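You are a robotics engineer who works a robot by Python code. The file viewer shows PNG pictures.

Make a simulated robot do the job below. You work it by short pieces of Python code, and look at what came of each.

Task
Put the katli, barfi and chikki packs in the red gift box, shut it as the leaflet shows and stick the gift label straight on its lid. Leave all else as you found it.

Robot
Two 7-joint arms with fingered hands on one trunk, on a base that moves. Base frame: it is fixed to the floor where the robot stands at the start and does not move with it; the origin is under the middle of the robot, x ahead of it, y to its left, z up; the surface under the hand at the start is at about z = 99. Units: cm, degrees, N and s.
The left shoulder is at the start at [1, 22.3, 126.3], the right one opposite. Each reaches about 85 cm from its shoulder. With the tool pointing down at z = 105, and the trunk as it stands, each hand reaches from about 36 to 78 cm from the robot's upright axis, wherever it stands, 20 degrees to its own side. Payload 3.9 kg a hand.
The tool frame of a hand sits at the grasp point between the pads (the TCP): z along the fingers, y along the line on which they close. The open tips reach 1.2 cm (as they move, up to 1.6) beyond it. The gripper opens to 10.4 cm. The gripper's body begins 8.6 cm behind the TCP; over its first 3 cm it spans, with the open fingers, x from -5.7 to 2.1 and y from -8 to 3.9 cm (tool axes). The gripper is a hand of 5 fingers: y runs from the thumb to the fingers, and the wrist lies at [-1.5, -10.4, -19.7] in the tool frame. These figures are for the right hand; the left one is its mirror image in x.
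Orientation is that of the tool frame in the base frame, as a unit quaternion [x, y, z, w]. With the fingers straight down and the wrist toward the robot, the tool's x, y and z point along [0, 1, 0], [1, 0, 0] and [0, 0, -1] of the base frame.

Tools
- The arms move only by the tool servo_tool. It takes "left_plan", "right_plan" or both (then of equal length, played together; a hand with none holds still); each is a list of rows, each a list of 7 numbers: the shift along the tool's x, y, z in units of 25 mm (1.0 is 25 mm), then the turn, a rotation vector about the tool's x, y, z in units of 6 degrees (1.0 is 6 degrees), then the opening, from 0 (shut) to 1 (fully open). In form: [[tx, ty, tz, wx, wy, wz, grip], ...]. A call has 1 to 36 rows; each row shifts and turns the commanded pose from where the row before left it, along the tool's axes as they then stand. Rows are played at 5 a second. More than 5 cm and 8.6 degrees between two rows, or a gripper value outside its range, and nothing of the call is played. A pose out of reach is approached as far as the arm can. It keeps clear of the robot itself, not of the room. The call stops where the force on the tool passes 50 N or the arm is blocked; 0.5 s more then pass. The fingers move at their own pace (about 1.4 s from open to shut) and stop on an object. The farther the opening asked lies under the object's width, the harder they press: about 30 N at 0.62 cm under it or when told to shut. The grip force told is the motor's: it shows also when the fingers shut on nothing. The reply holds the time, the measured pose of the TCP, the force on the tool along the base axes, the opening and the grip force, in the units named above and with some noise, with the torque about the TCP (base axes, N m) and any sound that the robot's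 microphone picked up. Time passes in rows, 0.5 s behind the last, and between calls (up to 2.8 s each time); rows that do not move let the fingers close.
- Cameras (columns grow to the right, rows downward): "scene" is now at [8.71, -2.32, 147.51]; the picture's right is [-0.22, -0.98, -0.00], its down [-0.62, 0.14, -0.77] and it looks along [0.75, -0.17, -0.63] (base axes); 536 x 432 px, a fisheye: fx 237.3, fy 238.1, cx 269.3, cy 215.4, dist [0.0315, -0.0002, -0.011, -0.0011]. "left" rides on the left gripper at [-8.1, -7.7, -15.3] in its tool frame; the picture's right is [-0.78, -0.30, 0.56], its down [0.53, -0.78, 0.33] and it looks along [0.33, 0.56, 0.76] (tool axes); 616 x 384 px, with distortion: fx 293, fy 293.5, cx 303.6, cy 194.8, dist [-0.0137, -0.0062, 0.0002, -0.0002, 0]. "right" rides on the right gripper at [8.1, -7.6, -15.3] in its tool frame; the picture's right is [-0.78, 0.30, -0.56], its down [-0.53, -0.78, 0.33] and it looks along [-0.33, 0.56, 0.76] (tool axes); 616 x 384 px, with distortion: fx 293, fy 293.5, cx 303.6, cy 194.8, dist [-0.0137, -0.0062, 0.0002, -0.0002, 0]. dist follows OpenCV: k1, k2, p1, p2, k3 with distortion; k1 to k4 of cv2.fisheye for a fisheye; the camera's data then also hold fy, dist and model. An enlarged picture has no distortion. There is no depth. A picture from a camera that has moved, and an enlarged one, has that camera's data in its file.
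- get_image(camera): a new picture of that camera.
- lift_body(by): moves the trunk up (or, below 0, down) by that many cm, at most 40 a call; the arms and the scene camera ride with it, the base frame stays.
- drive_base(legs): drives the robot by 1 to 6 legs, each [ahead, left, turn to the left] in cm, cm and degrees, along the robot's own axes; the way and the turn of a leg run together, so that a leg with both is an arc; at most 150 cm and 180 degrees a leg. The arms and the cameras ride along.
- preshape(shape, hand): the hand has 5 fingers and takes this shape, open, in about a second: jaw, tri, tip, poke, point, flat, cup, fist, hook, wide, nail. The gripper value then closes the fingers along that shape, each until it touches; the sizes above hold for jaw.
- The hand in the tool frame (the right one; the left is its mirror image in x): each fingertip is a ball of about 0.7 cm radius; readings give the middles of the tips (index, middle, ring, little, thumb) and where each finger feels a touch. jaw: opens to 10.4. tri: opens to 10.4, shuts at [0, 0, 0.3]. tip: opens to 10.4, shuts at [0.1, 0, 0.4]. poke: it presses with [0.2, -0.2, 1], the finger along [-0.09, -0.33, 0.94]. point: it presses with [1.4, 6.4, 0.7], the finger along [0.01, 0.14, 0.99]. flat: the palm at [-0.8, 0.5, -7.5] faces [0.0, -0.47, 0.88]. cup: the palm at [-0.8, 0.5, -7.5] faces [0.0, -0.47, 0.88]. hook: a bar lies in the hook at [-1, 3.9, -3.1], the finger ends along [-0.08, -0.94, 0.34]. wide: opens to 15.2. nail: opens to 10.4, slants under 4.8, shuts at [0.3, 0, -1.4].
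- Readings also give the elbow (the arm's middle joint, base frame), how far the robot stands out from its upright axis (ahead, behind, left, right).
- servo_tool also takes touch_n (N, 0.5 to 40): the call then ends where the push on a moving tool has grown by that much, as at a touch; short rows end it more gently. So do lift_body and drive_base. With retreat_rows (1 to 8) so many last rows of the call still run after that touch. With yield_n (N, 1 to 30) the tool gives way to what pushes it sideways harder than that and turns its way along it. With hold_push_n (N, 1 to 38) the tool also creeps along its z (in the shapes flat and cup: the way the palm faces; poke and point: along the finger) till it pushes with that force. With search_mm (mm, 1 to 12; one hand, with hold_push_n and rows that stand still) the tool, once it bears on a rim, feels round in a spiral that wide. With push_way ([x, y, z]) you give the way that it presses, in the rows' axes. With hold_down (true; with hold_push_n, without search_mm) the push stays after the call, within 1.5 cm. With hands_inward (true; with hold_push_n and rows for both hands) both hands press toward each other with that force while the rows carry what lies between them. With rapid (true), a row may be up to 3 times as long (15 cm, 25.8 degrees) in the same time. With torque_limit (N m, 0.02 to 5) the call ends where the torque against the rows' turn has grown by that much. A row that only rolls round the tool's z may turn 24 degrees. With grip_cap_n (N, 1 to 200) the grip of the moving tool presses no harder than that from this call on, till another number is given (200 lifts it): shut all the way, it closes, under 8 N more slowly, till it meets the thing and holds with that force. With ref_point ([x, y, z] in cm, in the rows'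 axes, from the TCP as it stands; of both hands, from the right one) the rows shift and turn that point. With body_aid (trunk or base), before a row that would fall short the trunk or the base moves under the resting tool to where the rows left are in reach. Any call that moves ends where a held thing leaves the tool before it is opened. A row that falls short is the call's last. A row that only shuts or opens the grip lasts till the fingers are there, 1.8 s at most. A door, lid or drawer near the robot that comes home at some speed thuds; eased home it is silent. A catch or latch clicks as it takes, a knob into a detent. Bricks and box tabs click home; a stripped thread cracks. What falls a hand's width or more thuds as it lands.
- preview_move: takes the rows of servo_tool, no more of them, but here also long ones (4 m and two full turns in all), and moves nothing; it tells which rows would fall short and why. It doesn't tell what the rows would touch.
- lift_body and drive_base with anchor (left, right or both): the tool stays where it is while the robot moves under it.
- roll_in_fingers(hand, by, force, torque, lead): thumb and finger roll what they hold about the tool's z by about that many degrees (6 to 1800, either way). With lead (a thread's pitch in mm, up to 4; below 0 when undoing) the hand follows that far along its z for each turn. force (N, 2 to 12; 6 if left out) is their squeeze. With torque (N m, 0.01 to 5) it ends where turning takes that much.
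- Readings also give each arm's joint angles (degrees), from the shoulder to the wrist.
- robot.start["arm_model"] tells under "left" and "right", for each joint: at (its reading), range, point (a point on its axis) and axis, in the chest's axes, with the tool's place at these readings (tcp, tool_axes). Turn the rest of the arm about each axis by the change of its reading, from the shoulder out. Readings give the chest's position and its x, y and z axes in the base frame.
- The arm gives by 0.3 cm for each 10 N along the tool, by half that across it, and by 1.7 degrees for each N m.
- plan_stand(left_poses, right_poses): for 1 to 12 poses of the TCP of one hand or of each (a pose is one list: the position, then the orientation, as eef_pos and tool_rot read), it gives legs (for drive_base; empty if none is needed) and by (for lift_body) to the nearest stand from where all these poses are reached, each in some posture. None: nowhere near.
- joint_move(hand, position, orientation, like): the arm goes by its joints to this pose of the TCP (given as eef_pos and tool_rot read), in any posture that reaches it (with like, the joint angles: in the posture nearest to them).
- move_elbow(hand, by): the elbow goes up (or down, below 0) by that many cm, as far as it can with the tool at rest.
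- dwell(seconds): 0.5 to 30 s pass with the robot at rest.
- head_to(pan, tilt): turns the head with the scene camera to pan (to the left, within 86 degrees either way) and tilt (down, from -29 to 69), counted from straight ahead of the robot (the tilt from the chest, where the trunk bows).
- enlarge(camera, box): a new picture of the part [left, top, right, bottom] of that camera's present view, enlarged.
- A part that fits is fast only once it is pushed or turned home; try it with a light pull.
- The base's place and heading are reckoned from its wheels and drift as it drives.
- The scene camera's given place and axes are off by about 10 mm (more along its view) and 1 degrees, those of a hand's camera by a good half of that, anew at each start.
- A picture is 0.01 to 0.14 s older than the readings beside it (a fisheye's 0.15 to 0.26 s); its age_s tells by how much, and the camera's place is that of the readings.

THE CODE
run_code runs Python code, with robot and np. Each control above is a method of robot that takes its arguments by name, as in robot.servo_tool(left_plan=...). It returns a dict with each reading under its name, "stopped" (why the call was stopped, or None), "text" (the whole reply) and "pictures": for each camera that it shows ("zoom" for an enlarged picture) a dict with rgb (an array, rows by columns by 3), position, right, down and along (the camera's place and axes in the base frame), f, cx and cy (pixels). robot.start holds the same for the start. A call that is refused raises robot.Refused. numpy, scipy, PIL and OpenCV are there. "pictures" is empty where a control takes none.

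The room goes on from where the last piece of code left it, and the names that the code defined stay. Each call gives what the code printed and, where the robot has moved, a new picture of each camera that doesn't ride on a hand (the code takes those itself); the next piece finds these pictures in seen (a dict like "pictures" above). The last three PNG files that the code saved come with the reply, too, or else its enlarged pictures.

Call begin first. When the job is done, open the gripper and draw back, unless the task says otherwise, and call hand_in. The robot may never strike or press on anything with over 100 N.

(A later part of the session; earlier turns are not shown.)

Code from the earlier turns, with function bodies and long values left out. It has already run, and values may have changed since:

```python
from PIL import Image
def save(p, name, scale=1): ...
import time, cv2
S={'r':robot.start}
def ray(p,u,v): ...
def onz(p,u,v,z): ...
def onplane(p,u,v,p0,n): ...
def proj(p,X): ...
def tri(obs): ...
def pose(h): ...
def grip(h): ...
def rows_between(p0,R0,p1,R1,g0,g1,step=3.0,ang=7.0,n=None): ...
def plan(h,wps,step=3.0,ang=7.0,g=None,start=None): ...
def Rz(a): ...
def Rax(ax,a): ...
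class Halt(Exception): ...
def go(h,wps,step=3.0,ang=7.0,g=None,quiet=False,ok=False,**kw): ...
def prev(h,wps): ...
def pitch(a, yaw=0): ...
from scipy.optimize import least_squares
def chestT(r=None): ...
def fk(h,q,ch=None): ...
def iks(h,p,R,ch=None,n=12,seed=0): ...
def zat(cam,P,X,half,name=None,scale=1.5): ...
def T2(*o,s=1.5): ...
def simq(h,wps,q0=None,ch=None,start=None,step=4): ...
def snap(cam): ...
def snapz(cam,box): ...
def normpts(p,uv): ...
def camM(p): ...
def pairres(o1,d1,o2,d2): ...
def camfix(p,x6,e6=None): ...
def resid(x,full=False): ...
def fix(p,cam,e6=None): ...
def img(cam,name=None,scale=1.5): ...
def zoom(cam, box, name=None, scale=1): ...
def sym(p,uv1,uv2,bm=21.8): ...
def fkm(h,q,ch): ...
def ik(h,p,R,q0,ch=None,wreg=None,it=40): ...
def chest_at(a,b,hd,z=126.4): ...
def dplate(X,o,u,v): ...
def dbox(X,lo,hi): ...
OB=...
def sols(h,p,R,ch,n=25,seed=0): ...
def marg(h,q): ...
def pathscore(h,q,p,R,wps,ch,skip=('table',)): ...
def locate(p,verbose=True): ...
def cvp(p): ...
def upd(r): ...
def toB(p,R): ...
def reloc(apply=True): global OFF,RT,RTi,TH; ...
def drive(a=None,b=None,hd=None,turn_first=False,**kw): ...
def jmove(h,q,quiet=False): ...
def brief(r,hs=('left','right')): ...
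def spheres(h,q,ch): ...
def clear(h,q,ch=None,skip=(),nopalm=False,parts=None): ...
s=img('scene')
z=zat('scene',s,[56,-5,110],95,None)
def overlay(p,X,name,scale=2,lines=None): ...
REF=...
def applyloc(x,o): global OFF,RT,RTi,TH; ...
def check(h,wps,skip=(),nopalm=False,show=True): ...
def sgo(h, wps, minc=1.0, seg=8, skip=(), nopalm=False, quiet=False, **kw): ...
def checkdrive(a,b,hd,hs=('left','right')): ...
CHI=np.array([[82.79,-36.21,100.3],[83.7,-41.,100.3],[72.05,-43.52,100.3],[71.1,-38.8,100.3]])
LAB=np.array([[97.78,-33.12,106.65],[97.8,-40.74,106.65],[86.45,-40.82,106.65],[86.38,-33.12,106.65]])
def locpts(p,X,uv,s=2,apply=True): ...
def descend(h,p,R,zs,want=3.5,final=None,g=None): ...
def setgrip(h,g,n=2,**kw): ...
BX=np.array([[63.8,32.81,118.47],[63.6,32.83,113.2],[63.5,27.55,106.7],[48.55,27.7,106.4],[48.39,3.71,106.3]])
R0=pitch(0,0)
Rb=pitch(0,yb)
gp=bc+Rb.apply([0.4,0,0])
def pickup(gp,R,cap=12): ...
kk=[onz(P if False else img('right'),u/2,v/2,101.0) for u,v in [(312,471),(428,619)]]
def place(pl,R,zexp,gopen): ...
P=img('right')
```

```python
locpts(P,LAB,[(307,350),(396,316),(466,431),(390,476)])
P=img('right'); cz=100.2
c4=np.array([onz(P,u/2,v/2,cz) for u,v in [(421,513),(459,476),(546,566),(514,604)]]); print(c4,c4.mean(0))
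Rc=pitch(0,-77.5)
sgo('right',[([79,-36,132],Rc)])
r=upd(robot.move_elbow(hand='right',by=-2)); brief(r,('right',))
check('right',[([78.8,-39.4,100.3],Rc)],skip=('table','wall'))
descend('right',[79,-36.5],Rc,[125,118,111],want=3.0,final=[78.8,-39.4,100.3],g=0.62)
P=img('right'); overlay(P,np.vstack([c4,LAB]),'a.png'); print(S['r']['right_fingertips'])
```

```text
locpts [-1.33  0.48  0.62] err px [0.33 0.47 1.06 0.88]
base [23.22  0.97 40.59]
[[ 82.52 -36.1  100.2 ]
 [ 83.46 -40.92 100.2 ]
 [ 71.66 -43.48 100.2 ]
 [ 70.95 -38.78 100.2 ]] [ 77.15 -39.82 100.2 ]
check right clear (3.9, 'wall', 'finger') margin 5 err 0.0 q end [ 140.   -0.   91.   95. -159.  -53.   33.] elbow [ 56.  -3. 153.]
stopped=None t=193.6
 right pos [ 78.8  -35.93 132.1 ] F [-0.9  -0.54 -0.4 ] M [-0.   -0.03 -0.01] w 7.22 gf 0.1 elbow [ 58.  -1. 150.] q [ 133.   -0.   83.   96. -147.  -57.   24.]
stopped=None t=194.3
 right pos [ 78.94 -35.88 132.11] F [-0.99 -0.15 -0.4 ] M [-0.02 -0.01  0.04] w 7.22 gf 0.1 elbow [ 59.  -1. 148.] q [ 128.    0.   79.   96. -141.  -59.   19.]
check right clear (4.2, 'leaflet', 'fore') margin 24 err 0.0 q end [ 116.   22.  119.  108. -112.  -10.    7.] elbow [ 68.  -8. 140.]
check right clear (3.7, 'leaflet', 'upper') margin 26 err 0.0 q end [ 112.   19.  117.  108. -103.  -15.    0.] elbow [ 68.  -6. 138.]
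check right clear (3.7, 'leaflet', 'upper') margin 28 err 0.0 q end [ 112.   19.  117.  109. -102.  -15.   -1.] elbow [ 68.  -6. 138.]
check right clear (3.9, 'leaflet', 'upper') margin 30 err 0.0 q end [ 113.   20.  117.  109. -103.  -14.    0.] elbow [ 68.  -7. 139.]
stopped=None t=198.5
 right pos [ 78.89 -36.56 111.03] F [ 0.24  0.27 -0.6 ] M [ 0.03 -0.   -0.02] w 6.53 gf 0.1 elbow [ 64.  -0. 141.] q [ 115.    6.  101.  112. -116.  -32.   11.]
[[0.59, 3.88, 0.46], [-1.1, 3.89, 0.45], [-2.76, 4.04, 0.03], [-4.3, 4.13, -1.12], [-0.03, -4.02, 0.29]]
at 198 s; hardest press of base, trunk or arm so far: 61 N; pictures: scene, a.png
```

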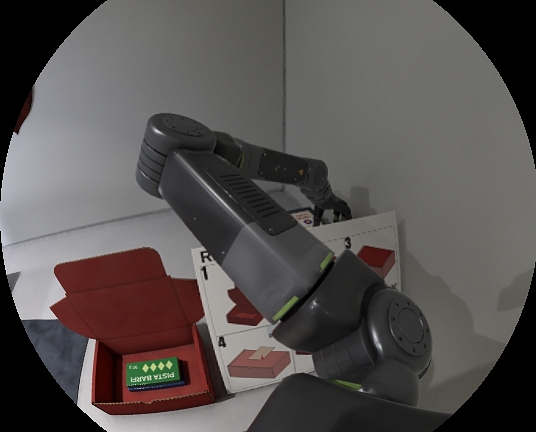

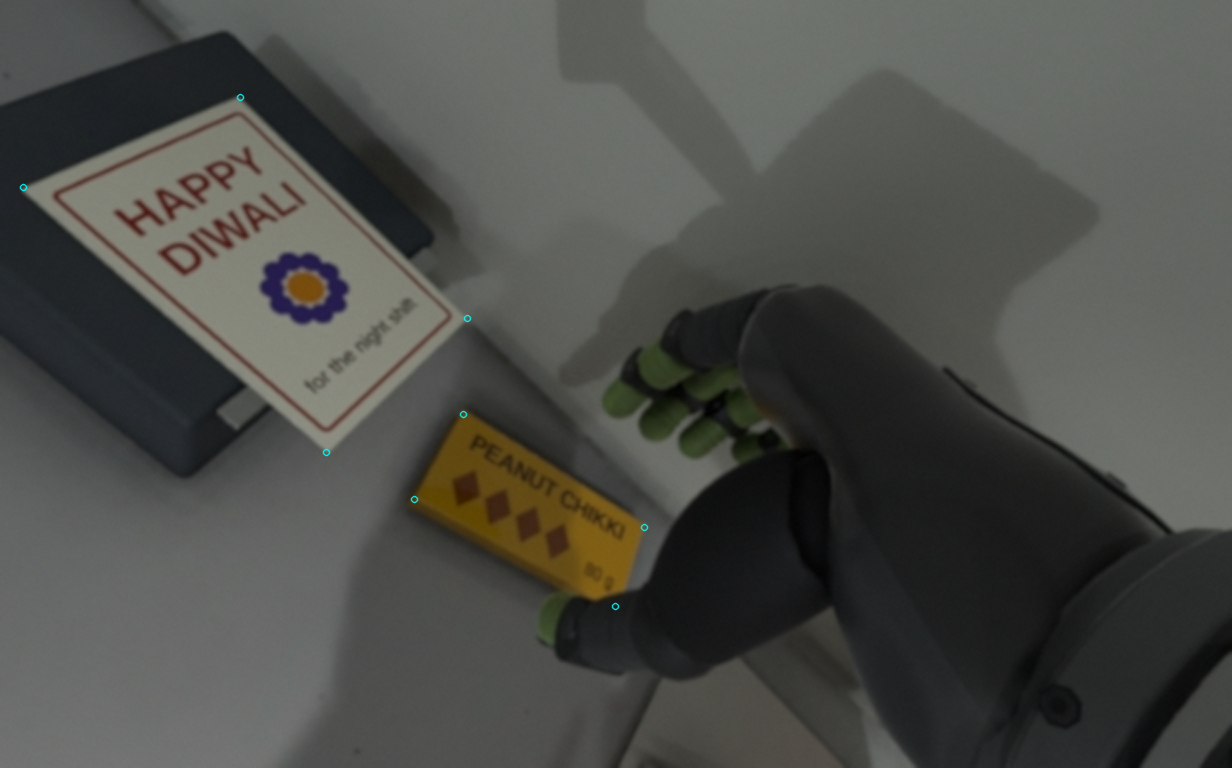

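```python
c4b=np.array([onz(P,u/2,v/2,100.35) for u,v in [(416,495),(464,411),(644,524)]]); print(c4b)
cc=(c4b[0]+c4b[2])/2; d=c4b[1]-c4b[2]; yc=np.degrees(np.arctan2(d[1],d[0]))-90; print(cc,yc,np.linalg.norm(c4b[0]-c4b[1]))
Rc=pitch(0,yc); gp=cc+Rc.apply([1.0,0,0]); print(gp)
r=upd(robot.move_elbow(hand='right',by=2))
sgo('right',[([gp[0],-37.5,104],Rc)],skip=('table',))
r=go('right',[([gp[0],gp[1],104],Rc)],step=0.3,touch_n=2,ok=True)
P=img('right'); overlay(P,np.vstack([c4b,LAB]),'a.png')
```

```text
[[ 82.55 -36.24 100.35]
 [ 83.51 -40.99 100.35]
 [ 71.75 -43.53 100.35]]
[ 77.15 -39.88 100.35] -77.84090746612226 4.848869186285639
[ 78.12 -39.67 100.35]
check right clear (2.7, 'wall', 'finger') margin 31 err 0.0 q end [ 118.   14.  114.  113. -116.  -16.   11.] elbow [ 66.  -5. 142.]
stopped=None t=200.5
 right pos [ 78.28 -37.57 103.96] F [0.36 0.2  0.2 ] M [-0.04 -0.02  0.  ] w 6.53 gf 0.1 elbow [ 66.  -5. 142.] q [ 118.   14.  114.  113. -114.  -16.    9.]
stopped=None t=202.6
 right pos [ 78.02 -39.5  104.08] F [0.02 0.32 0.1 ] M [-0.01 -0.   -0.02] w 6.53 gf 0.1 elbow [ 67.  -7. 142.] q [ 119.   17.  113.  112. -114.  -15.    6.]
at 203 s; hardest press of base, trunk or arm so far: 61 N; pictures: scene, a.png
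```

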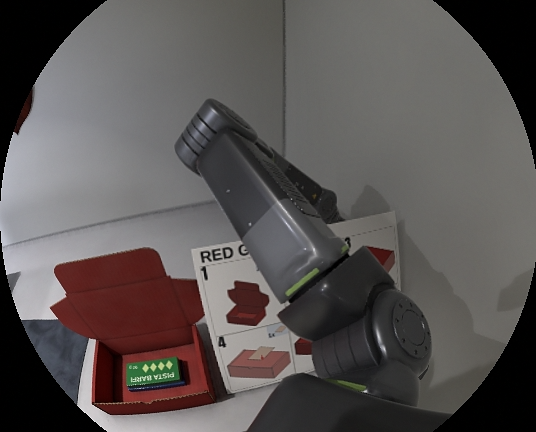

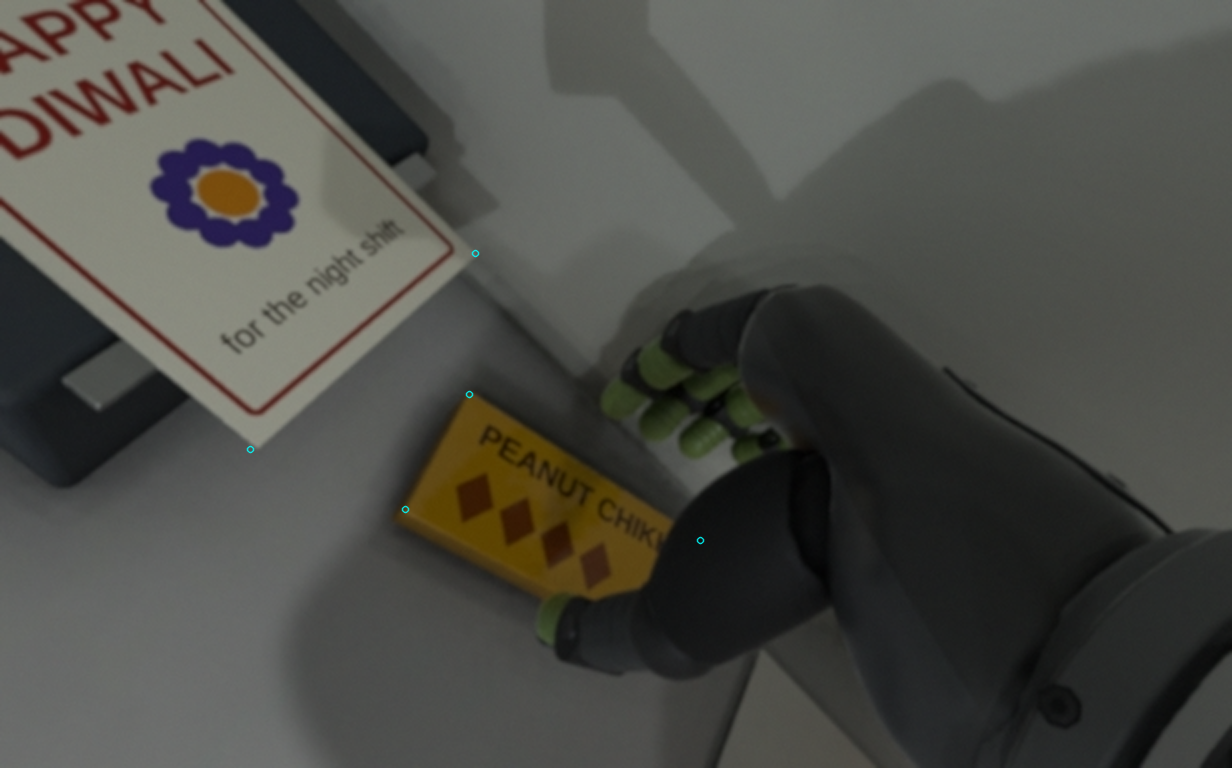

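```python
def pickup(gp,R,cap=12,skip=('table',)):
    sgo('right',[([gp[0],gp[1],102.2],R)],skip=skip,quiet=True,minc=0.3)
    r=go('right',[([gp[0],gp[1],99.7],R)],step=0.25,touch_n=2.5,ok=True)
    z=r['right_eef_pos'][2]
    if not(r['stopped'] and z<100.45): raise Halt('touch at %.2f'%z)
    go('right',[([gp[0],gp[1],z+0.15],R)],quiet=True)
    setgrip('right',0.33,n=4,grip_cap_n=cap)
    go('right',[([gp[0],gp[1]+0.5,104],R)],step=0.8)
pickup(gp,Rc,skip=('table','wall')); P=img('right','a.png')
```

```text
stopped=stopped in row 11 (right hand): the force on the tool changed by as much as was asked; the commanded pose now lies on the row's line, as far along as the tool got t=206.2
 right pos [ 78.12 -39.77 100.27] F [-0.66  0.56  0.3 ] M [-0.03  0.02 -0.02] w 6.42 gf 0.0 elbow [ 68. -10. 141.] q [ 120.   23.  120.  110. -113.   -7.    5.]
  > right_touch: [-, [-0.72, 3.96, 1.25], -, -, -]
stopped=None t=209.3
 right pos [ 78.05 -39.53 100.21] F [ 0.46 -0.19  0.4 ] M [-0.01 -0.    0.  ] w 4.39 gf 12.5 elbow [ 67.  -9. 141.] q [ 119.   22.  120.  111. -113.   -7.    6.]
  > left_mean force: [0.01, -0.01, -0.03]
  > right_mean force: [-0.06, -0.07, 0.0]
  > right_touch: [[0.59, 2.32, 0.43], [-1.18, 2.39, 0.39], [-2.86, 2.34, 0.01], -, [0.06, -2.51, 0.32]]
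stopped=None t=210.8
 right pos [ 78.18 -39.19 104.07] F [ 0.34  0.29 -1.9 ] M [ 0.   -0.02 -0.03] w 4.35 gf 12.0 elbow [ 67.  -6. 142.] q [ 119.   17.  113.  112. -115.  -15.    7.]
  > right_touch: [[0.63, 2.33, 0.42], [-1.03, 2.4, 0.41], [-2.73, 2.43, 0.04], -, [0.0, -2.65, 0.36]]
at 211 s; hardest press of base, trunk or arm so far: 61 N; pictures: scene, a.png
```

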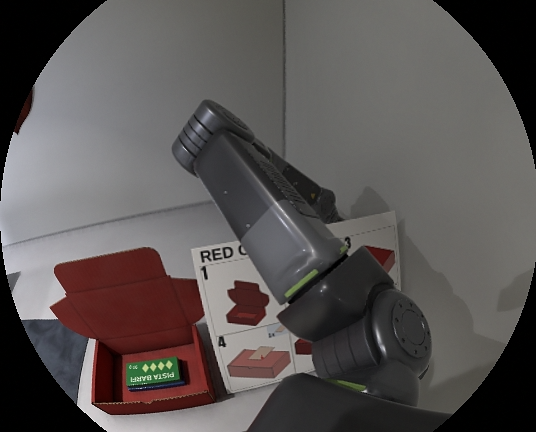

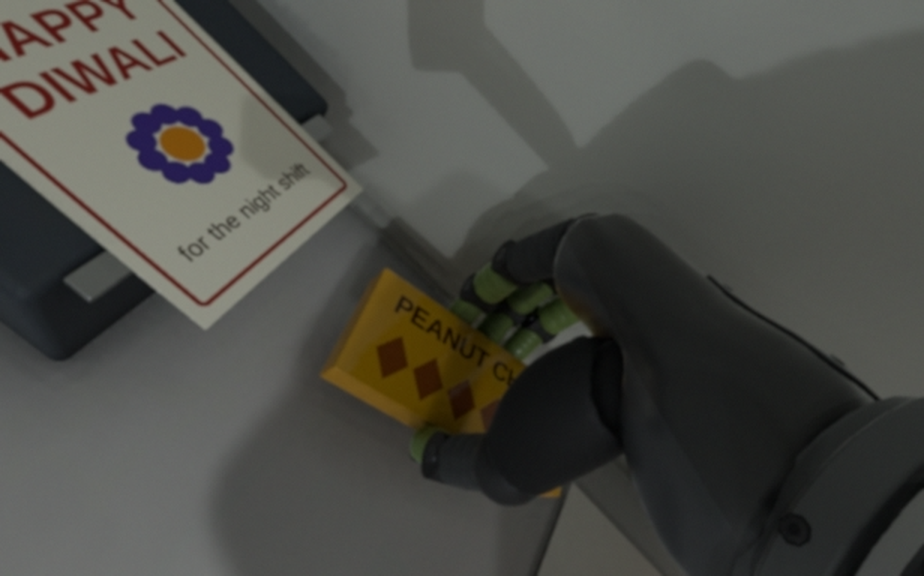

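```python
sgo('right',[([78,-37,110],Rc),([78,-35,135],Rc)],skip=('table',),minc=0.5)
sgo('right',[([88,-20,135],pitch(0,-25))])
r=upd(robot.move_elbow(hand='right',by=-3)); brief(r,('right',))
if checkdrive(-13,34,40)>3: drive(-13,34,40)
sgo('right',[([52.5,15.6,132],pitch(0,0))])
P=img('right'); overlay(P,BX,'a.png')
```

```text
check right clear (2.7, 'wall', 'palm') margin 21 err 0.0 q end [ 130.   -1.   77.   93. -143.  -64.   20.] elbow [ 58.  -0. 149.]
stopped=None t=216.9
 right pos [ 78.12 -34.89 135.03] F [ 0.07 -0.29 -1.3 ] M [0.04 0.   0.  ] w 4.20 gf 12.3 elbow [ 60.   0. 147.] q [ 124.    0.   70.   93. -136.  -68.   15.]
  > right_touch: [[0.65, 2.39, 0.42], [-1.11, 2.27, 0.42], [-2.81, 2.29, -0.04], -, [-0.04, -2.67, 0.32]]
check right clear (8.6, 'wall', 'palm') margin 15 err 0.0 q end [ 134.   -8.   92.   89. -123.  -60.  -19.] elbow [ 54.   2. 150.]
stopped=None t=220.6
 right pos [ 87.87 -20.07 134.61] F [-0.46  0.19 -0.5 ] M [0.02 0.   0.01] w 4.17 gf 12.0 elbow [ 61.   4. 141.] q [112.  -3.  64.  89. -96. -83. -28.]
  > right_touch: [[0.59, 2.34, 0.42], [-1.22, 2.28, 0.35], [-2.77, 2.37, -0.03], -, [0.02, -2.71, 0.31]]
stopped=None t=221.4
 right pos [ 88.23 -20.11 134.82] F [-0.17 -0.56 -0.5 ] M [-0.    0.02 -0.05] w 4.17 gf 12.4 elbow [ 63.   4. 137.] q [106.   0.  56.  89. -89. -91. -28.]
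  > right_touch: [[0.61, 2.34, 0.4], [-1.22, 2.28, 0.38], [-2.83, 2.32, 0.05], -, [-0.05, -2.71, 0.28]]
drive clearance [(29.2, 'boxwalls', 'tip'), (3.1, 'lid', 'upper')]
drive None [-13.6   34.25  40.09]
check right clear (7.8, 'lid', 'tip') margin 22 err 0.0 q end [108.   1.  64.  89. -79. -93. -51.] elbow [ 26.  36. 138.]
stopped=None t=227.0
 right pos [ 52.54  15.59 132.12] F [ 0.02 -0.1  -0.7 ] M [ 0.   -0.01 -0.01] w 4.18 gf 11.9 elbow [ 26.  36. 139.] q [108.   1.  63.  89. -78. -94. -50.]
  > right_touch: [[0.71, 2.29, 0.41], [-1.11, 2.34, 0.22], [-2.85, 2.26, -0.03], -, [0.01, -2.69, 0.34]]
at 227 s; hardest press of base, trunk or arm so far: 61 N; pictures: scene, a.png
```

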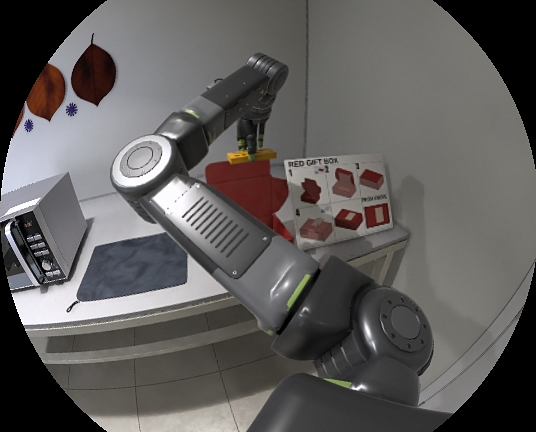

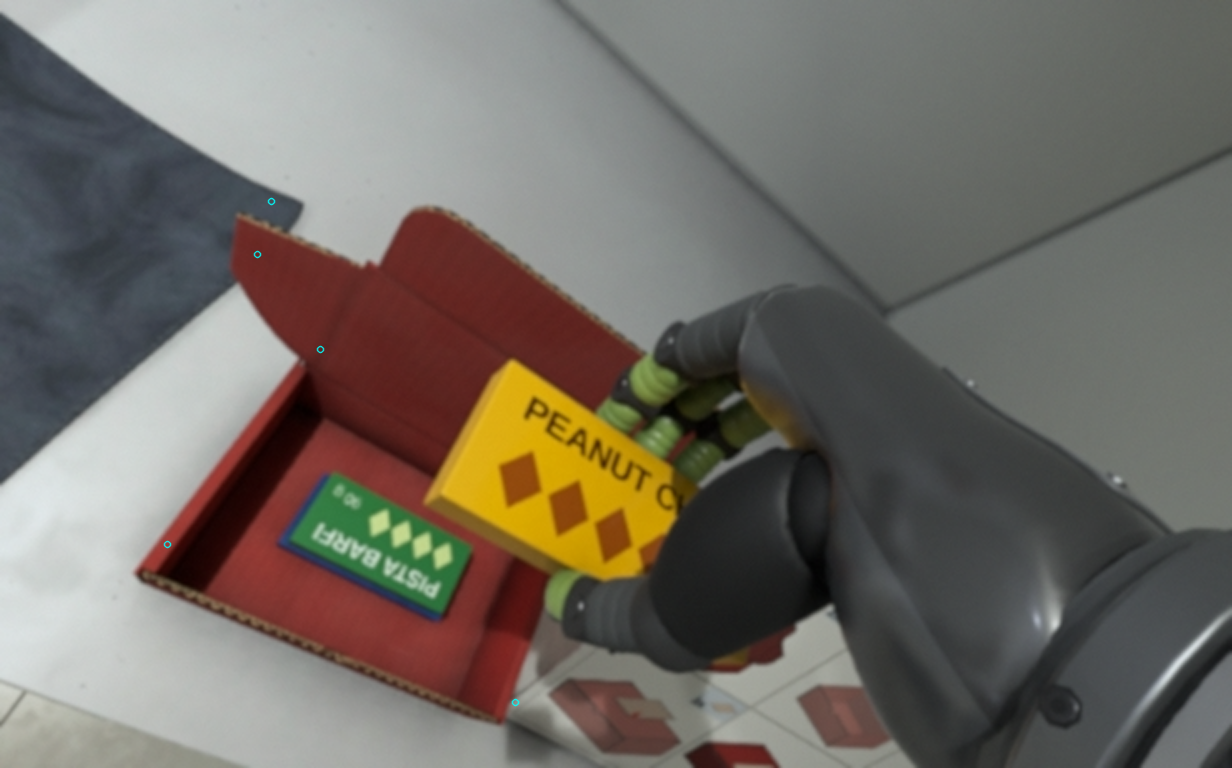

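```python
locpts(P,BX,[(237,213),(231,269),(300,362),(137,574),(502,724)])
r=upd(robot.move_elbow(hand='right',by=7)); brief(r,('right',))
place([56.9,16.6],R0,103.7,0.58)
P=img('right'); overlay(P,BX,'a.png')
```

```text
locpts [ 1.68 -0.34 -0.5 ] err px [1.31 0.46 0.73 1.52 0.16]
base [-11.82  34.42  39.59]
stopped=None t=228.2
 right pos [ 54.19  15.15 132.18] F [ 0.63 -0.46 -0.9 ] M [0.03 0.05 0.  ] w 4.18 gf 11.9 elbow [ 24.  36. 145.] q [122.  -4.  80.  89. -93. -78. -51.]
  > right_touch: [[0.66, 2.35, 0.4], [-1.06, 2.24, 0.3], [-2.78, 2.32, 0.0], -, [0.07, -2.77, 0.31]]
check right clear (1.4, 'lid', 'palm') margin 18 err 0.0 q end [ 98.  -2. 103.  99. -61. -59. -69.] elbow [ 28.  38. 132.]
stopped=None t=233.3
 right pos [ 57.01  16.75 105.3 ] F [ 0.   0.  -0.4] M [0.02 0.01 0.  ] w 4.18 gf 11.8 elbow [ 27.  37. 117.] q [ 69.  -2.  74. 100. -42. -84. -49.]
  > right_touch: [[0.73, 2.21, 0.41], [-1.08, 2.29, 0.32], [-2.8, 2.3, 0.02], -, [0.03, -2.68, 0.36]]
stopped=stopped in row 9 (right hand): the force on the tool changed by as much as was asked; the commanded pose now lies on the row's line, as far along as the tool got t=235.5
 right pos [ 56.81  16.47 103.81] F [ 0.02 -1.33 -0.5 ] M [ 0.01 -0.02  0.03] w 4.18 gf 11.5 elbow [ 27.  36. 114.] q [ 65.  -1.  72. 100. -38. -85. -47.]
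  > right_touch: [[0.7, 2.26, 0.37], [-1.15, 2.31, 0.28], [-2.81, 2.25, -0.06], -, [0.03, -2.74, 0.33]]
stopped=None t=237.1
 right pos [ 56.82  16.47 103.82] F [ 0.05  0.22 -0.6 ] M [ 0.01 -0.05  0.  ] w 6.15 gf 0.0 elbow [ 27.  36. 114.] q [ 65.  -1.  72. 100. -39. -85. -47.]
  > left_mean force: [-0.06, -0.09, 0.21]
  > right_mean force: [0.17, -0.06, -0.27]
check right clear (1.1, 'lid', 'finger') margin 6 err 0.0 q end [  96.    9.   44.   92.  -67. -109.  -40.] elbow [ 31.  33. 132.]
stopped=None t=242.5
 right pos [ 52.04  13.87 134.02] F [-0.14  0.17 -0.1 ] M [ 0.01 -0.03  0.01] w 6.15 gf 0.2 elbow [ 32.  33. 132.] q [  96.   10.   44.   91.  -67. -110.  -39.]
at 243 s; hardest press of base, trunk or arm so far: 61 N; pictures: scene, a.png
```

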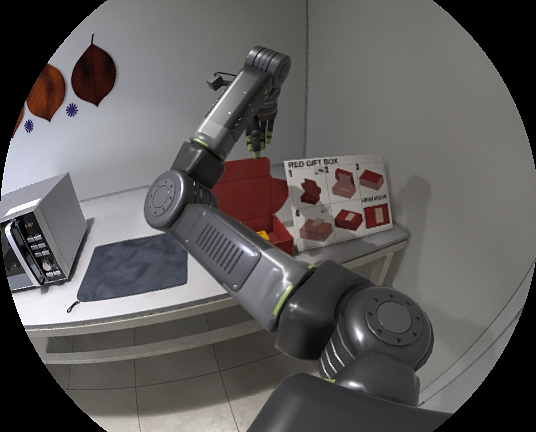

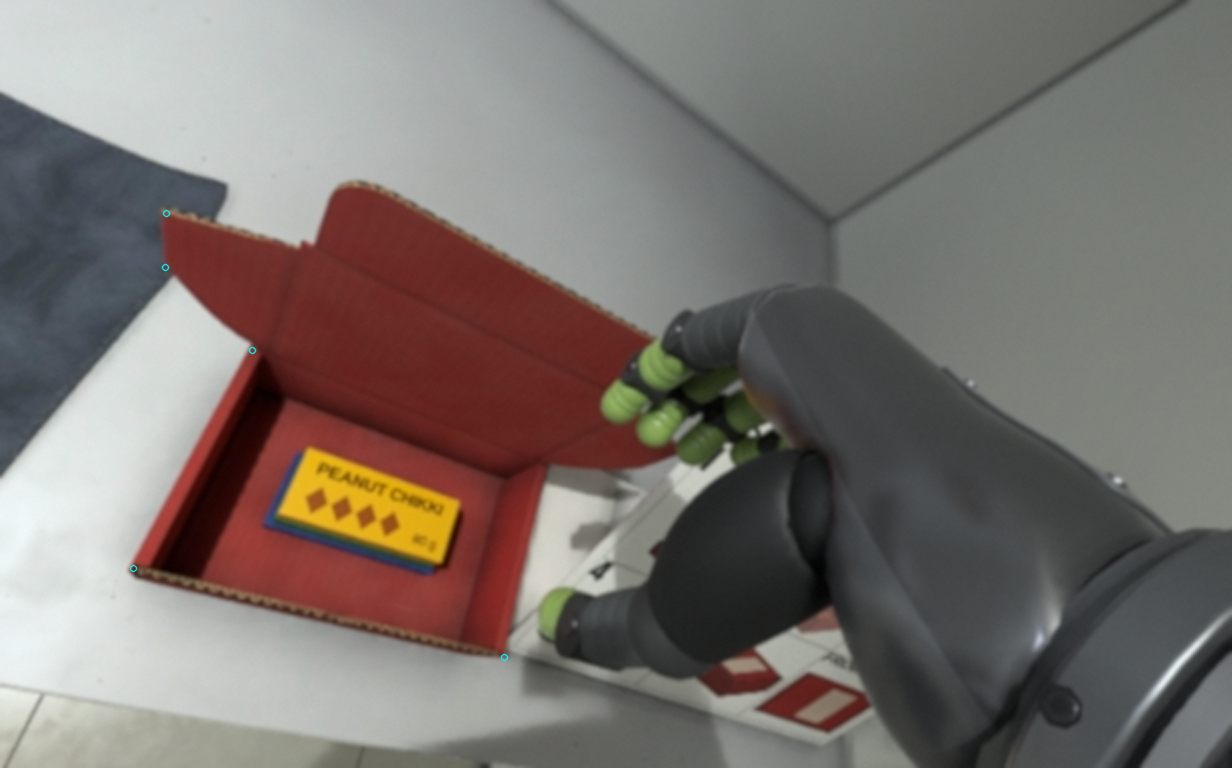

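```python
def rel(p,R):
    a,b,hd=S['r']['base']; return np.array([a,b,0])+Rz(hd).apply(p), Rz(hd)*R
r=upd(robot.move_elbow(hand='right',by=5))
sgo('right',[rel([42,-22,130],pitch(10,10))],g=0.6)
drive(hd=0)
if checkdrive(6,24,0)>3: drive(6,24,0)
upd(robot.head_to(pan=-15,tilt=38)); reloc()
s=img('scene'); z=zat('scene',s,[56,18,110],85,None); overlay(z,np.vstack([BX,REF]),'a.png')
print('mat',[onz(s,*uv,99) for uv in [(200,262),(215,205)]])
```

```text
check right clear (9.2, 'lid', 'tip') margin 2 err 12.33 q end [ 121.  -21.   89.  101.  -74. -113.  -84.] elbow [ 17.  43. 144.]
check right clear (9.2, 'lid', 'tip') margin 2 err 12.33 q end [ 121.  -21.   89.  101.  -74. -113.  -84.] elbow [ 17.  43. 144.]
Traceback (most recent call last):
  File "code58", line 5, in <module>
    sgo('right',[rel([42,-22,130],pitch(10,10))],g=0.6)
    ~~~^^^^^^^^^^^^^^^^^^^^^^^^^^^^^^^^^^^^^^^^^^^^^^^^
  File "code35", line 21, in sgo
    check(h,segs[i:],skip,nopalm); raise Halt('unsafe at seg %d'%i)
                                   ^^^^^^^^^^^^^^^^^^^^^^^^^^^^^^^^
Halt: unsafe at seg 0
at 244 s; hardest press of base, trunk or arm so far: 61 N; pictures: scene
```

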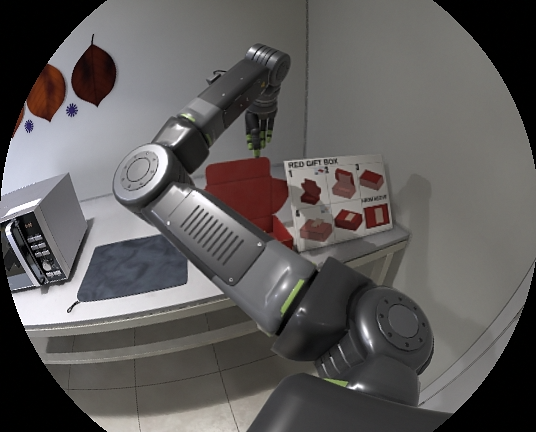

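```python
if checkdrive(-15,34,0)>3: drive(-15,34,0,turn_first=True)
ch=chestT(); q0=np.array(S['r']['right_joint angles'])
pT,RTt=rel([42,-28,126],pitch(25,20))
q1,e=ik('right',pT,RTt,[60,70,-20,120,100,-80,30]); print(q1,e)
for s in np.linspace(0,1,9):
    q=q0+(q1-q0)*s; t_,R_,P_,_=fkm('right',q,ch); print(t_,P_[3],clear('right',q,ch))
```

```text
drive clearance [(36.3, 'table', 'tip'), (8.4, 'lid', 'tip')]
drive None [-15.19  34.21   1.09]
[ 49.71  77.98 -18.87 129.23  75.37 -63.93  29.22] 0.00406549511573841
[ 21.77 -21.99 134.21] [ 17.18   9.86 137.3 ] (17.2, 'wall', 'finger')
[ 20.26 -28.97 138.27] [ 17.35   4.66 133.6 ] (11.2, 'wall', 'finger')
[ 18.43 -32.69 145.04] [ 16.29  -0.33 129.97] (8.5, 'wall', 'tip')
[ 18.21 -31.61 152.6 ] [ 14.07  -4.98 126.72] (10.3, 'wall', 'tip')
[ 20.86 -25.71 157.84] [ 10.86  -9.2  124.16] (16.6, 'wall', 'tip')
[ 25.79 -16.65 157.73] [  6.89 -12.89 122.52] (25.8, 'wall', 'tip')
[ 30.43  -6.92 150.99] [  2.45 -15.96 121.95] (24.0, 'wall', 'upper')
[ 31.57   1.28 139.13] [ -2.17 -18.35 122.56] (21.7, 'wall', 'upper')
[ 27.33   7.01 126.  ] [ -6.64 -19.99 124.32] (20.0, 'wall', 'upper')
at 247 s; hardest press of base, trunk or arm so far: 61 N; pictures: scene
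```

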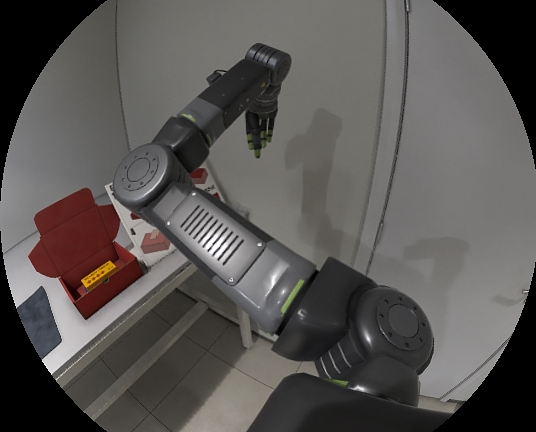

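```python
upd(robot.head_to(pan=-15,tilt=38))
drive(-15,52,0)
for s in (0.5,1.0):
    q=q0+(q1-q0)*s; print(np.round(q))
    try: jmove('right',q)
    except robot.Refused as e: print('refused',e)
```

```text
drive None [-15.09  52.38   0.19]
[ 77.  40.  18. 110.  -2. -81.  -7.]
stopped=None t=256.8
 right pos [ 20.17  -7.99 157.9 ] F [0.27 0.58 0.2 ] M [ 0.   -0.02 -0.02] w 6.15 gf 0.1 elbow [-25.   5. 146.] q [ 35. 131. -12. 110.  27. -54.  93.]
[ 50.  78. -19. 129.  75. -64.  29.]
stopped=None t=259.6
 right pos [ 26.97  24.35 125.99] F [-0.27  0.24 -0.3 ] M [-0.01 -0.01  0.02] w 6.15 gf 0.0 elbow [ -7.  -2. 124.] q [ 47.  78. -17. 130.  75. -64.  30.]
at 260 s; hardest press of base, trunk or arm so far: 61 N; pictures: scene
```

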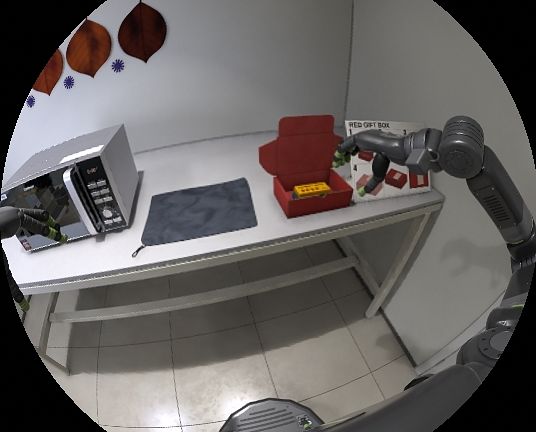

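```python
sgo('right',[rel([38,-40,130],pitch(15,20))])
if checkdrive(3,26,0)>3: drive(3,26,0)
upd(robot.head_to(pan=-15,tilt=38)); reloc()
s=img('scene'); z=zat('scene',s,[56,22,108],85,None); overlay(z,np.vstack([BX,REF]),'a.png')
```

```text
check right clear (27.2, 'boxwalls', 'tip') margin 16 err 0.0 q end [ 45. 101. -16. 113. 109. -62.   1.] elbow [-17.  -2. 133.]
stopped=None t=262.0
 right pos [ 23.11  12.61 129.94] F [-0.92 -0.43 -0.5 ] M [-0.03 -0.01  0.  ] w 6.15 gf 0.0 elbow [-15.  -3. 131.] q [ 46.  97. -12. 112. 106. -67.   3.]
drive clearance [(27.7, 'mw', 'finger'), (11.3, 'wall', 'upper')]
drive None [ 3.5  25.34 -0.21]
locate: n 604 inl 465 med 0.19 dx,dy,dhead,dz [-0.83 -0.16 -1.01 -0.06]
base [ 2.77 25.28 -1.22]
at 268 s; hardest press of base, trunk or arm so far: 61 N; pictures: scene, a.png
```

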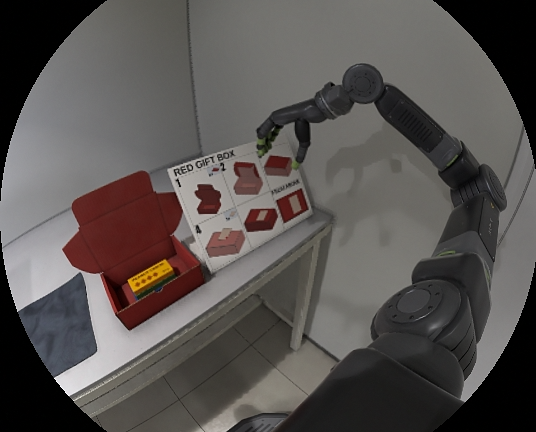

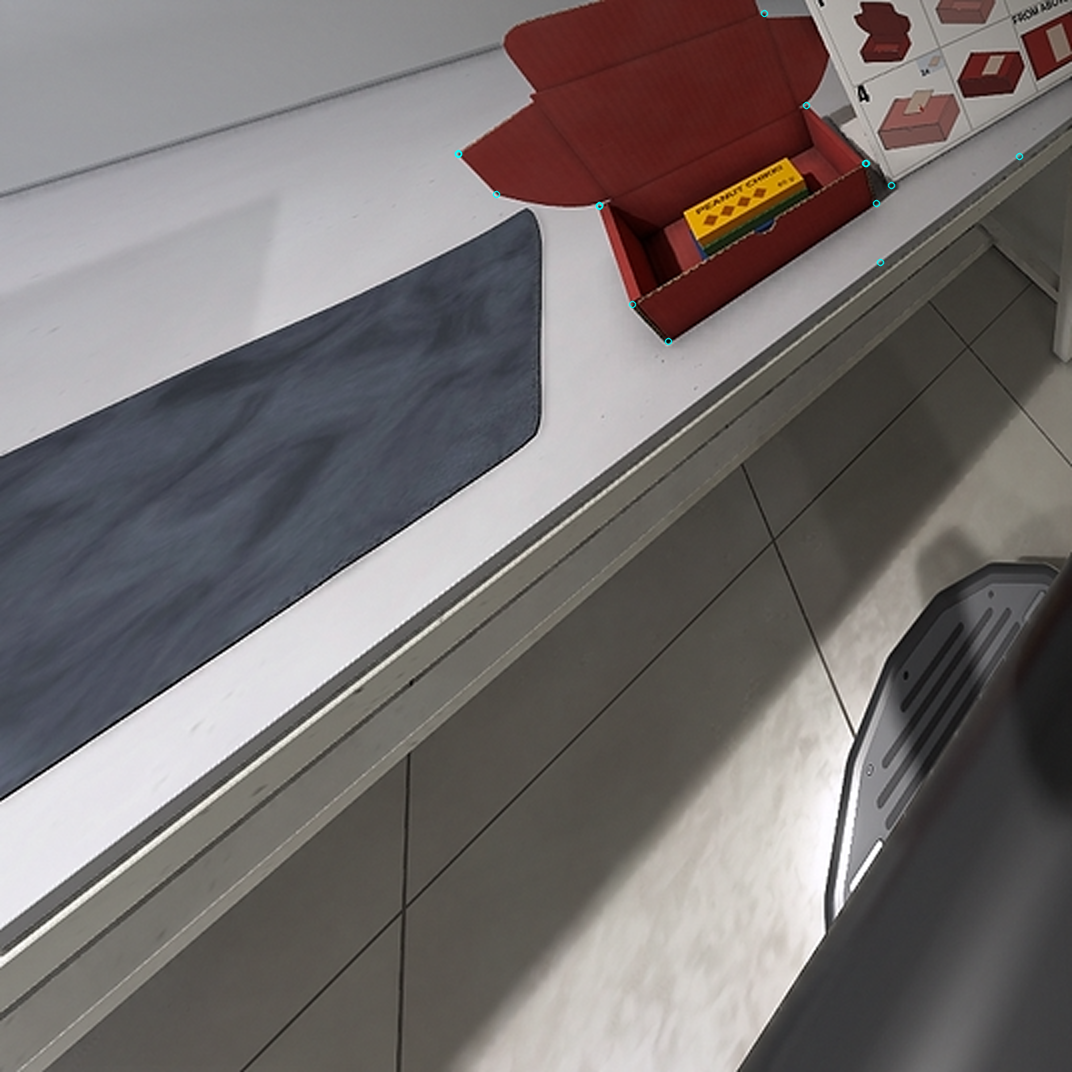

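```python
print('mat edge',[onz(z,u/2,v/2,99) for u,v in [(540,430),(543,330),(540,230)]])
upd(robot.head_to(pan=-3,tilt=38))
Rw=pitch(0,-90)
sgo('left',[([45,40,122],pitch(5,-60)),([54,27.2,112],Rw)],g=0.4)
P=img('left'); overlay(P,BX,'a.png')
check('left',[([54,27.2,104.3],Rw)])
```

```text
mat edge [array([48.32, 37.66, 99.  ]), array([58.95, 36.33, 99.  ]), array([74.44, 34.98, 99.  ])]
check left clear (3.3, 'lid', 'hand') margin 9 err 0.0 q end [ 72.  18. -49.  74.  86. -89. -40.] elbow [ 34.  55. 119.]
stopped=None t=276.8
 left pos [ 54.05  27.41 112.01] F [ 0.47 -0.71 -0.2 ] M [-0.04 -0.02 -0.03] w 4.27 gf 0.1 elbow [ 35.  55. 119.] q [ 72.  18. -48.  74.  86. -90. -40.]
check left clear (1.0, 'boxwalls', 'finger') margin 27 err 0.0 q end [ 64.  19. -51.  74.  83. -84. -45.] elbow [ 33.  56. 115.]
at 277 s; hardest press of base, trunk or arm so far: 61 N; pictures: scene, a.png
```

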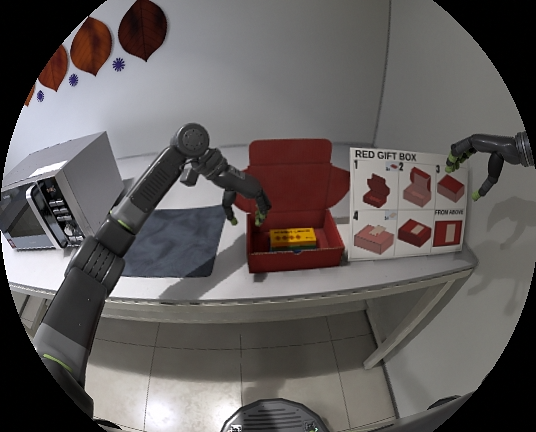

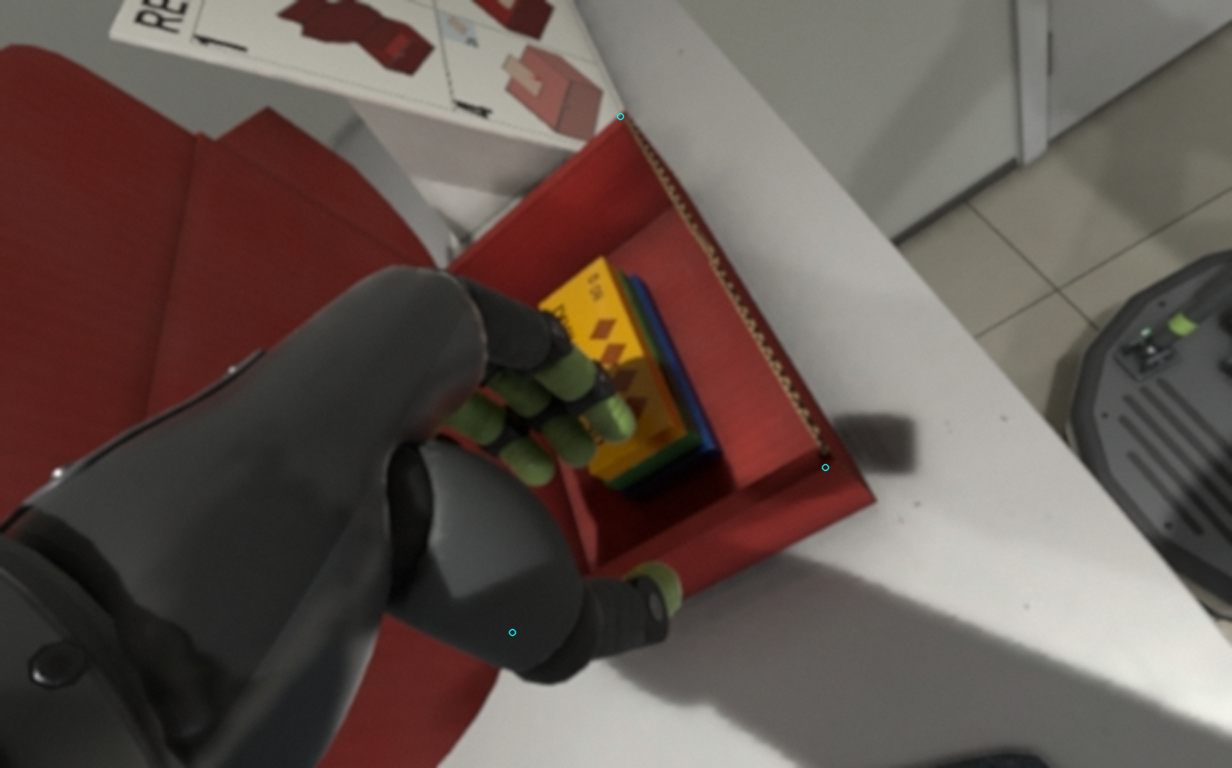

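```python
sgo('left',[([54.5,27.2,104.9],Rw)],minc=0.3,g=0.35)
setgrip('left',0.0,n=4,grip_cap_n=8)
r=go('left',[([54.5,34.2,104.9],Rw)],step=0.5)
setgrip('left',0.35,n=2)
OB.pop('boxwalls'); OB.pop('lid')
go('left',[([54.5,34.2,112],Rw),([48,44,124],pitch(5,-60))])
upd(robot.dwell(seconds=0.5))
s=img('scene'); z=zat('scene',s,[56,22,112],80,None); overlay(z,np.vstack([BX,REF[:7]])+[0,7,0],'a.png')
```

```text
check left clear (1.2, 'boxwalls', 'finger') margin 27 err 0.0 q end [ 65.  18. -50.  73.  83. -84. -45.] elbow [ 33.  55. 115.]
stopped=None t=278.0
 left pos [ 54.55  27.04 104.81] F [ 0.9  0.1 -0.1] M [-0.01 -0.02  0.03] w 3.56 gf 0.1 elbow [ 33.  55. 115.] q [ 65.  18. -50.  73.  83. -84. -45.]
stopped=None t=280.1
 left pos [ 54.51  27.08 104.86] F [ 0.3  -0.86  1.1 ] M [ 0.04  0.05 -0.16] w 0.19 gf 8.2 elbow [ 33.  55. 116.] q [ 65.  18. -50.  73.  83. -85. -45.]
  > left_mean force: [-0.29, -0.25, 0.47]
  > left_touch: [[-0.65, 0.18, 0.37], [1.13, 0.21, 0.37], [2.7, 0.28, 0.14], [4.28, 0.21, -1.26], [-0.03, -0.8, 0.46]]
  > right_mean force: [0.15, -0.18, 0.0]
stopped=None t=283.5
 left pos [ 54.35  34.04 104.81] F [ 0.19 -0.37  0.4 ] M [-0.    0.01  0.  ] w 0.29 gf 8.2 elbow [ 32.  60. 115.] q [ 62.  26. -46.  76.  86. -87. -50.]
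  > left_touch: [[-0.65, 0.48, 0.36], [0.98, 0.15, 0.54], [2.67, 0.06, -0.03], [4.07, -0.13, -1.18], [-0.01, -0.59, 0.31]]
stopped=None t=285.2
 left pos [ 54.36  34.04 104.81] F [-0.51 -0.01  0.5 ] M [ 0.    0.   -0.02] w 3.53 gf 0.1 elbow [ 32.  60. 115.] q [ 62.  26. -46.  76.  86. -87. -50.]
  > left_mean force: [-0.16, -0.29, 0.13]
  > right_mean force: [-0.11, -0.1, -0.06]
stopped=None t=287.6
 left pos [ 47.97  44.07 124.03] F [0.59 0.13 0.8 ] M [-0.02 -0.    0.02] w 3.53 gf 0.0 elbow [ 27.  70. 121.] q [ 71.  47. -33. 102.  93. -93. -10.]
at 288 s; hardest press of base, trunk or arm so far: 61 N; pictures: scene, a.png
```

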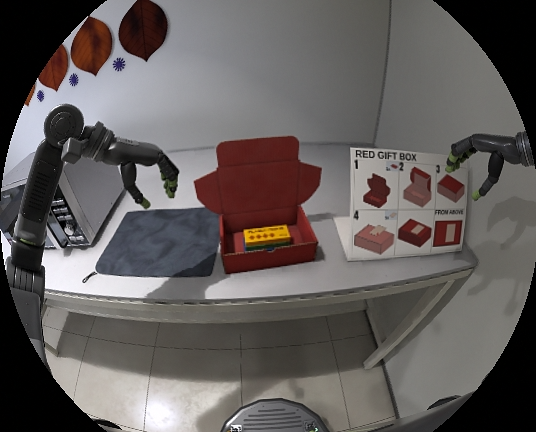

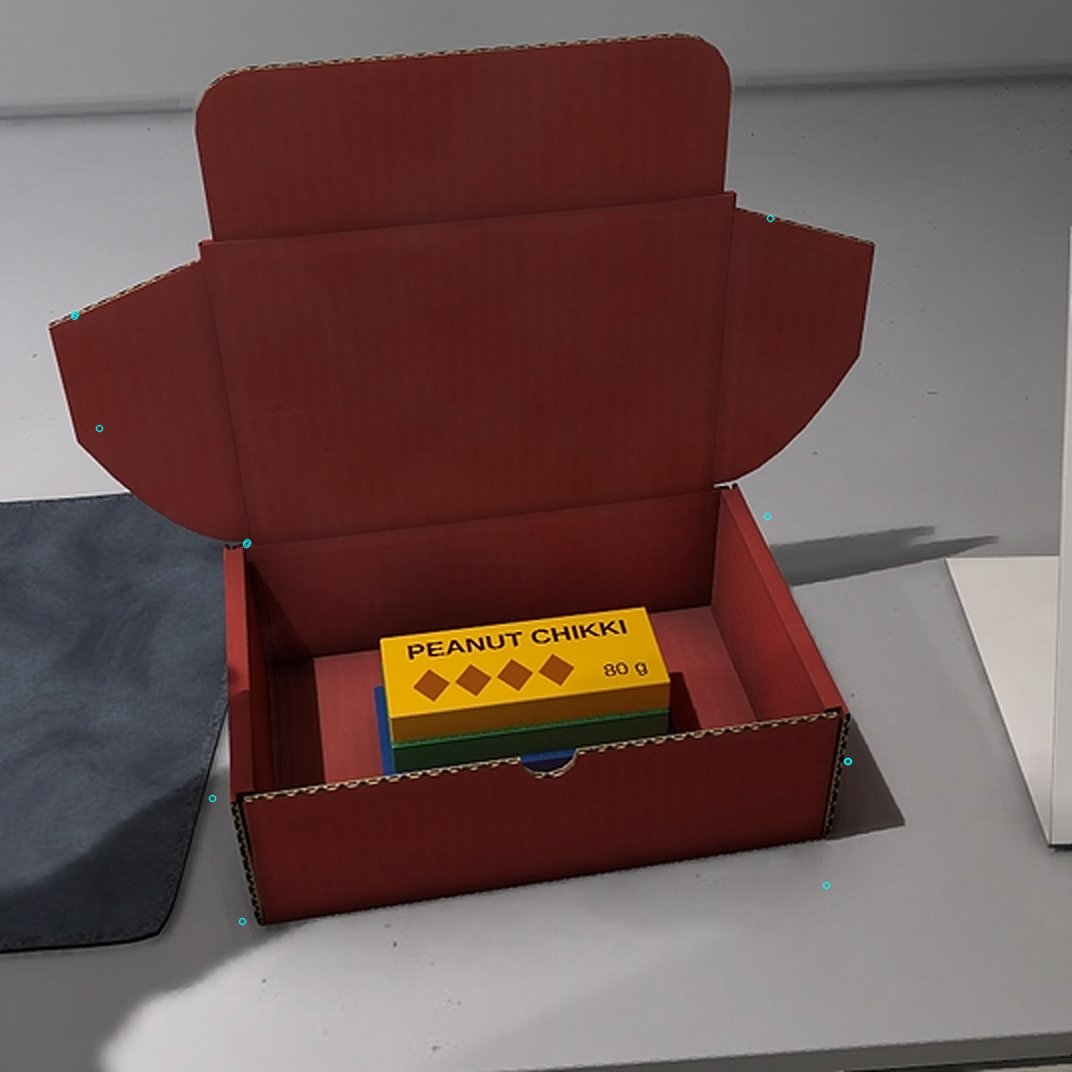

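```python
BS=dict(a=63.6,b=22.7,yaw=0.,lid=0.,L=0.,R=0.,F=0.)   # lid: degrees forward from upright; flaps: degrees folded inward
HW=10.8; LL=14.7; FL=6.8; SW=6.25; HZ=106.6
def B2W(x,st=None):
    st=st or BS; return Rz(st['yaw']).apply(np.array(x,float))+[st['a'],st['b'],0]
def W2B(x,st=None):
    st=st or BS; return Rz(-st['yaw']).apply(np.array(x,float)-[st['a'],st['b'],0])
def lidv(th):
    t=np.radians(th); return np.array([-np.sin(t),0,np.cos(t)]),np.array([-np.cos(t),0,-np.sin(t)])  # along the lid, inward normal
def lidpt(s,v,n,th): e,nn=lidv(th); return np.array([0,v,HZ])+e*s+nn*n
def sidept(side,s,d,ph,th,off=0):   # off: distance off the flap's outer face
    p=np.radians(ph); return lidpt(s,side*(HW+d*np.cos(p)+off*np.sin(p)),d*np.sin(p)-off*np.cos(p),th)
def frontpt(v,d,ph,th,off=0):
    p=np.radians(ph); return lidpt(LL+d*np.cos(p)+off*np.sin(p),v,d*np.sin(p)-off*np.cos(p),th)
def keypts(st):
    th=st['lid']; K={}
    for n,sg in (('L',1),('R',-1)):
        K['F%sbot'%n]=[-15.15,sg*11.9,99]; K['F%stop'%n]=[-15.15,sg*11.95,106.4]; K['B%stop'%n]=[0,sg*11.9,106.6]; K['B%sbot'%n]=[0,sg*11.9,99]
        K['hinge'+n]=lidpt(0,sg*HW,0,th); K['lid'+n]=lidpt(LL,sg*HW,0,th); K['root'+n]=lidpt(14.1,sg*HW,0,th)
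        K['tip'+n]=sidept(sg,11.8,SW,st[n],th); K['low'+n]=sidept(sg,6.6,SW,st[n],th); K['c1'+n]=sidept(sg,1.9,3.6,st[n],th)
        K['fa'+n]=frontpt(sg*10.4,0,st['F'],th); K['fb'+n]=frontpt(sg*10.4,FL-1.7,st['F'],th); K['fc'+n]=frontpt(sg*8.7,FL,st['F'],th)
    return {k:B2W(v,st) for k,v in K.items()}
EDG=[('FLbot','FRbot'),('FLtop','FRtop'),('hingeL','hingeR'),('lidL','lidR'),('fcL','fcR')]+[(a%n,b%n) for n in 'LR' for a,b in [('F%sbot','F%stop'),('F%stop','B%stop'),('hinge%s','lid%s'),('root%s','tip%s'),('tip%s','low%s'),('low%s','c1%s'),('c1%s','hinge%s'),('fa%s','fb%s'),('fb%s','fc%s')]]
def wire(p,name,st=None,scale=2,extra=None):
    K=keypts(st or BS); ks=list(K); X=np.array([K[k] for k in ks])
    im=cv2.resize(np.asarray(p['rgb']).astype(np.uint8),None,fx=scale,fy=scale,interpolation=cv2.INTER_CUBIC); uv=(proj(p,X)+0.5)*scale-0.5
    for a,b in EDG:
        A,B=uv[ks.index(a)],uv[ks.index(b)]
        if max(abs(A).max(),abs(B).max())<5000:
            n=max(2,int(np.linalg.norm(A-B)/9))
            for t in np.linspace(0,1,n): cv2.circle(im,tuple(int(round(x)) for x in A+(B-A)*t),1,(0,255,255),-1,cv2.LINE_AA)
    if extra is not None:
        for u,v in (proj(p,extra)+0.5)*scale-0.5: cv2.circle(im,(int(u),int(v)),4,(255,255,0),1,cv2.LINE_AA)
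    Image.fromarray(im).save(name)
def fitbox(obs,free,s=2):
    # obs: list of (picture, {key:(u,v)})
    def res(x):
        st=dict(BS); st.update(zip(free,x)); K=keypts(st); return np.concatenate([(proj(p,K[k])[0]-((np.array(uv)+0.5)/s-0.5))/p['f']*np.linalg.norm(K[k]-p['position']) for p,d in obs for k,uv in d.items()])
    so=least_squares(res,[BS[k] for k in free],loss='soft_l1',f_scale=0.3); BS.update(zip(free,[float(v) for v in so.x]))
    print({k:round(v,1) for k,v in BS.items()},'err cm',np.linalg.norm(so.fun.reshape(-1,2),axis=1))
fitbox([(z,dict(FLbot=(261,925),FRbot=(827,838),FLtop=(233,802),FRtop=(850,713),BLtop=(224,546),BRtop=(735,487),lidL=(199,242),lidR=(735,192),tipL=(49,325),tipR=(874,244),lowL=(77,440),lowR=(859,355)))],['a','b','yaw','lid','L','R'])
wire(z,'a.png')
```

```text
{'a': 64.6, 'b': 23.6, 'yaw': 6.0, 'lid': -2.2, 'L': 1.6, 'R': 3.1, 'F': 0.0} err cm [0.05 0.04 0.01 0.08 0.14 0.1  0.04 0.12 0.14 0.15 0.08 0.04]
at 288 s; hardest press of base, trunk or arm so far: 61 N; pictures: a.png
```

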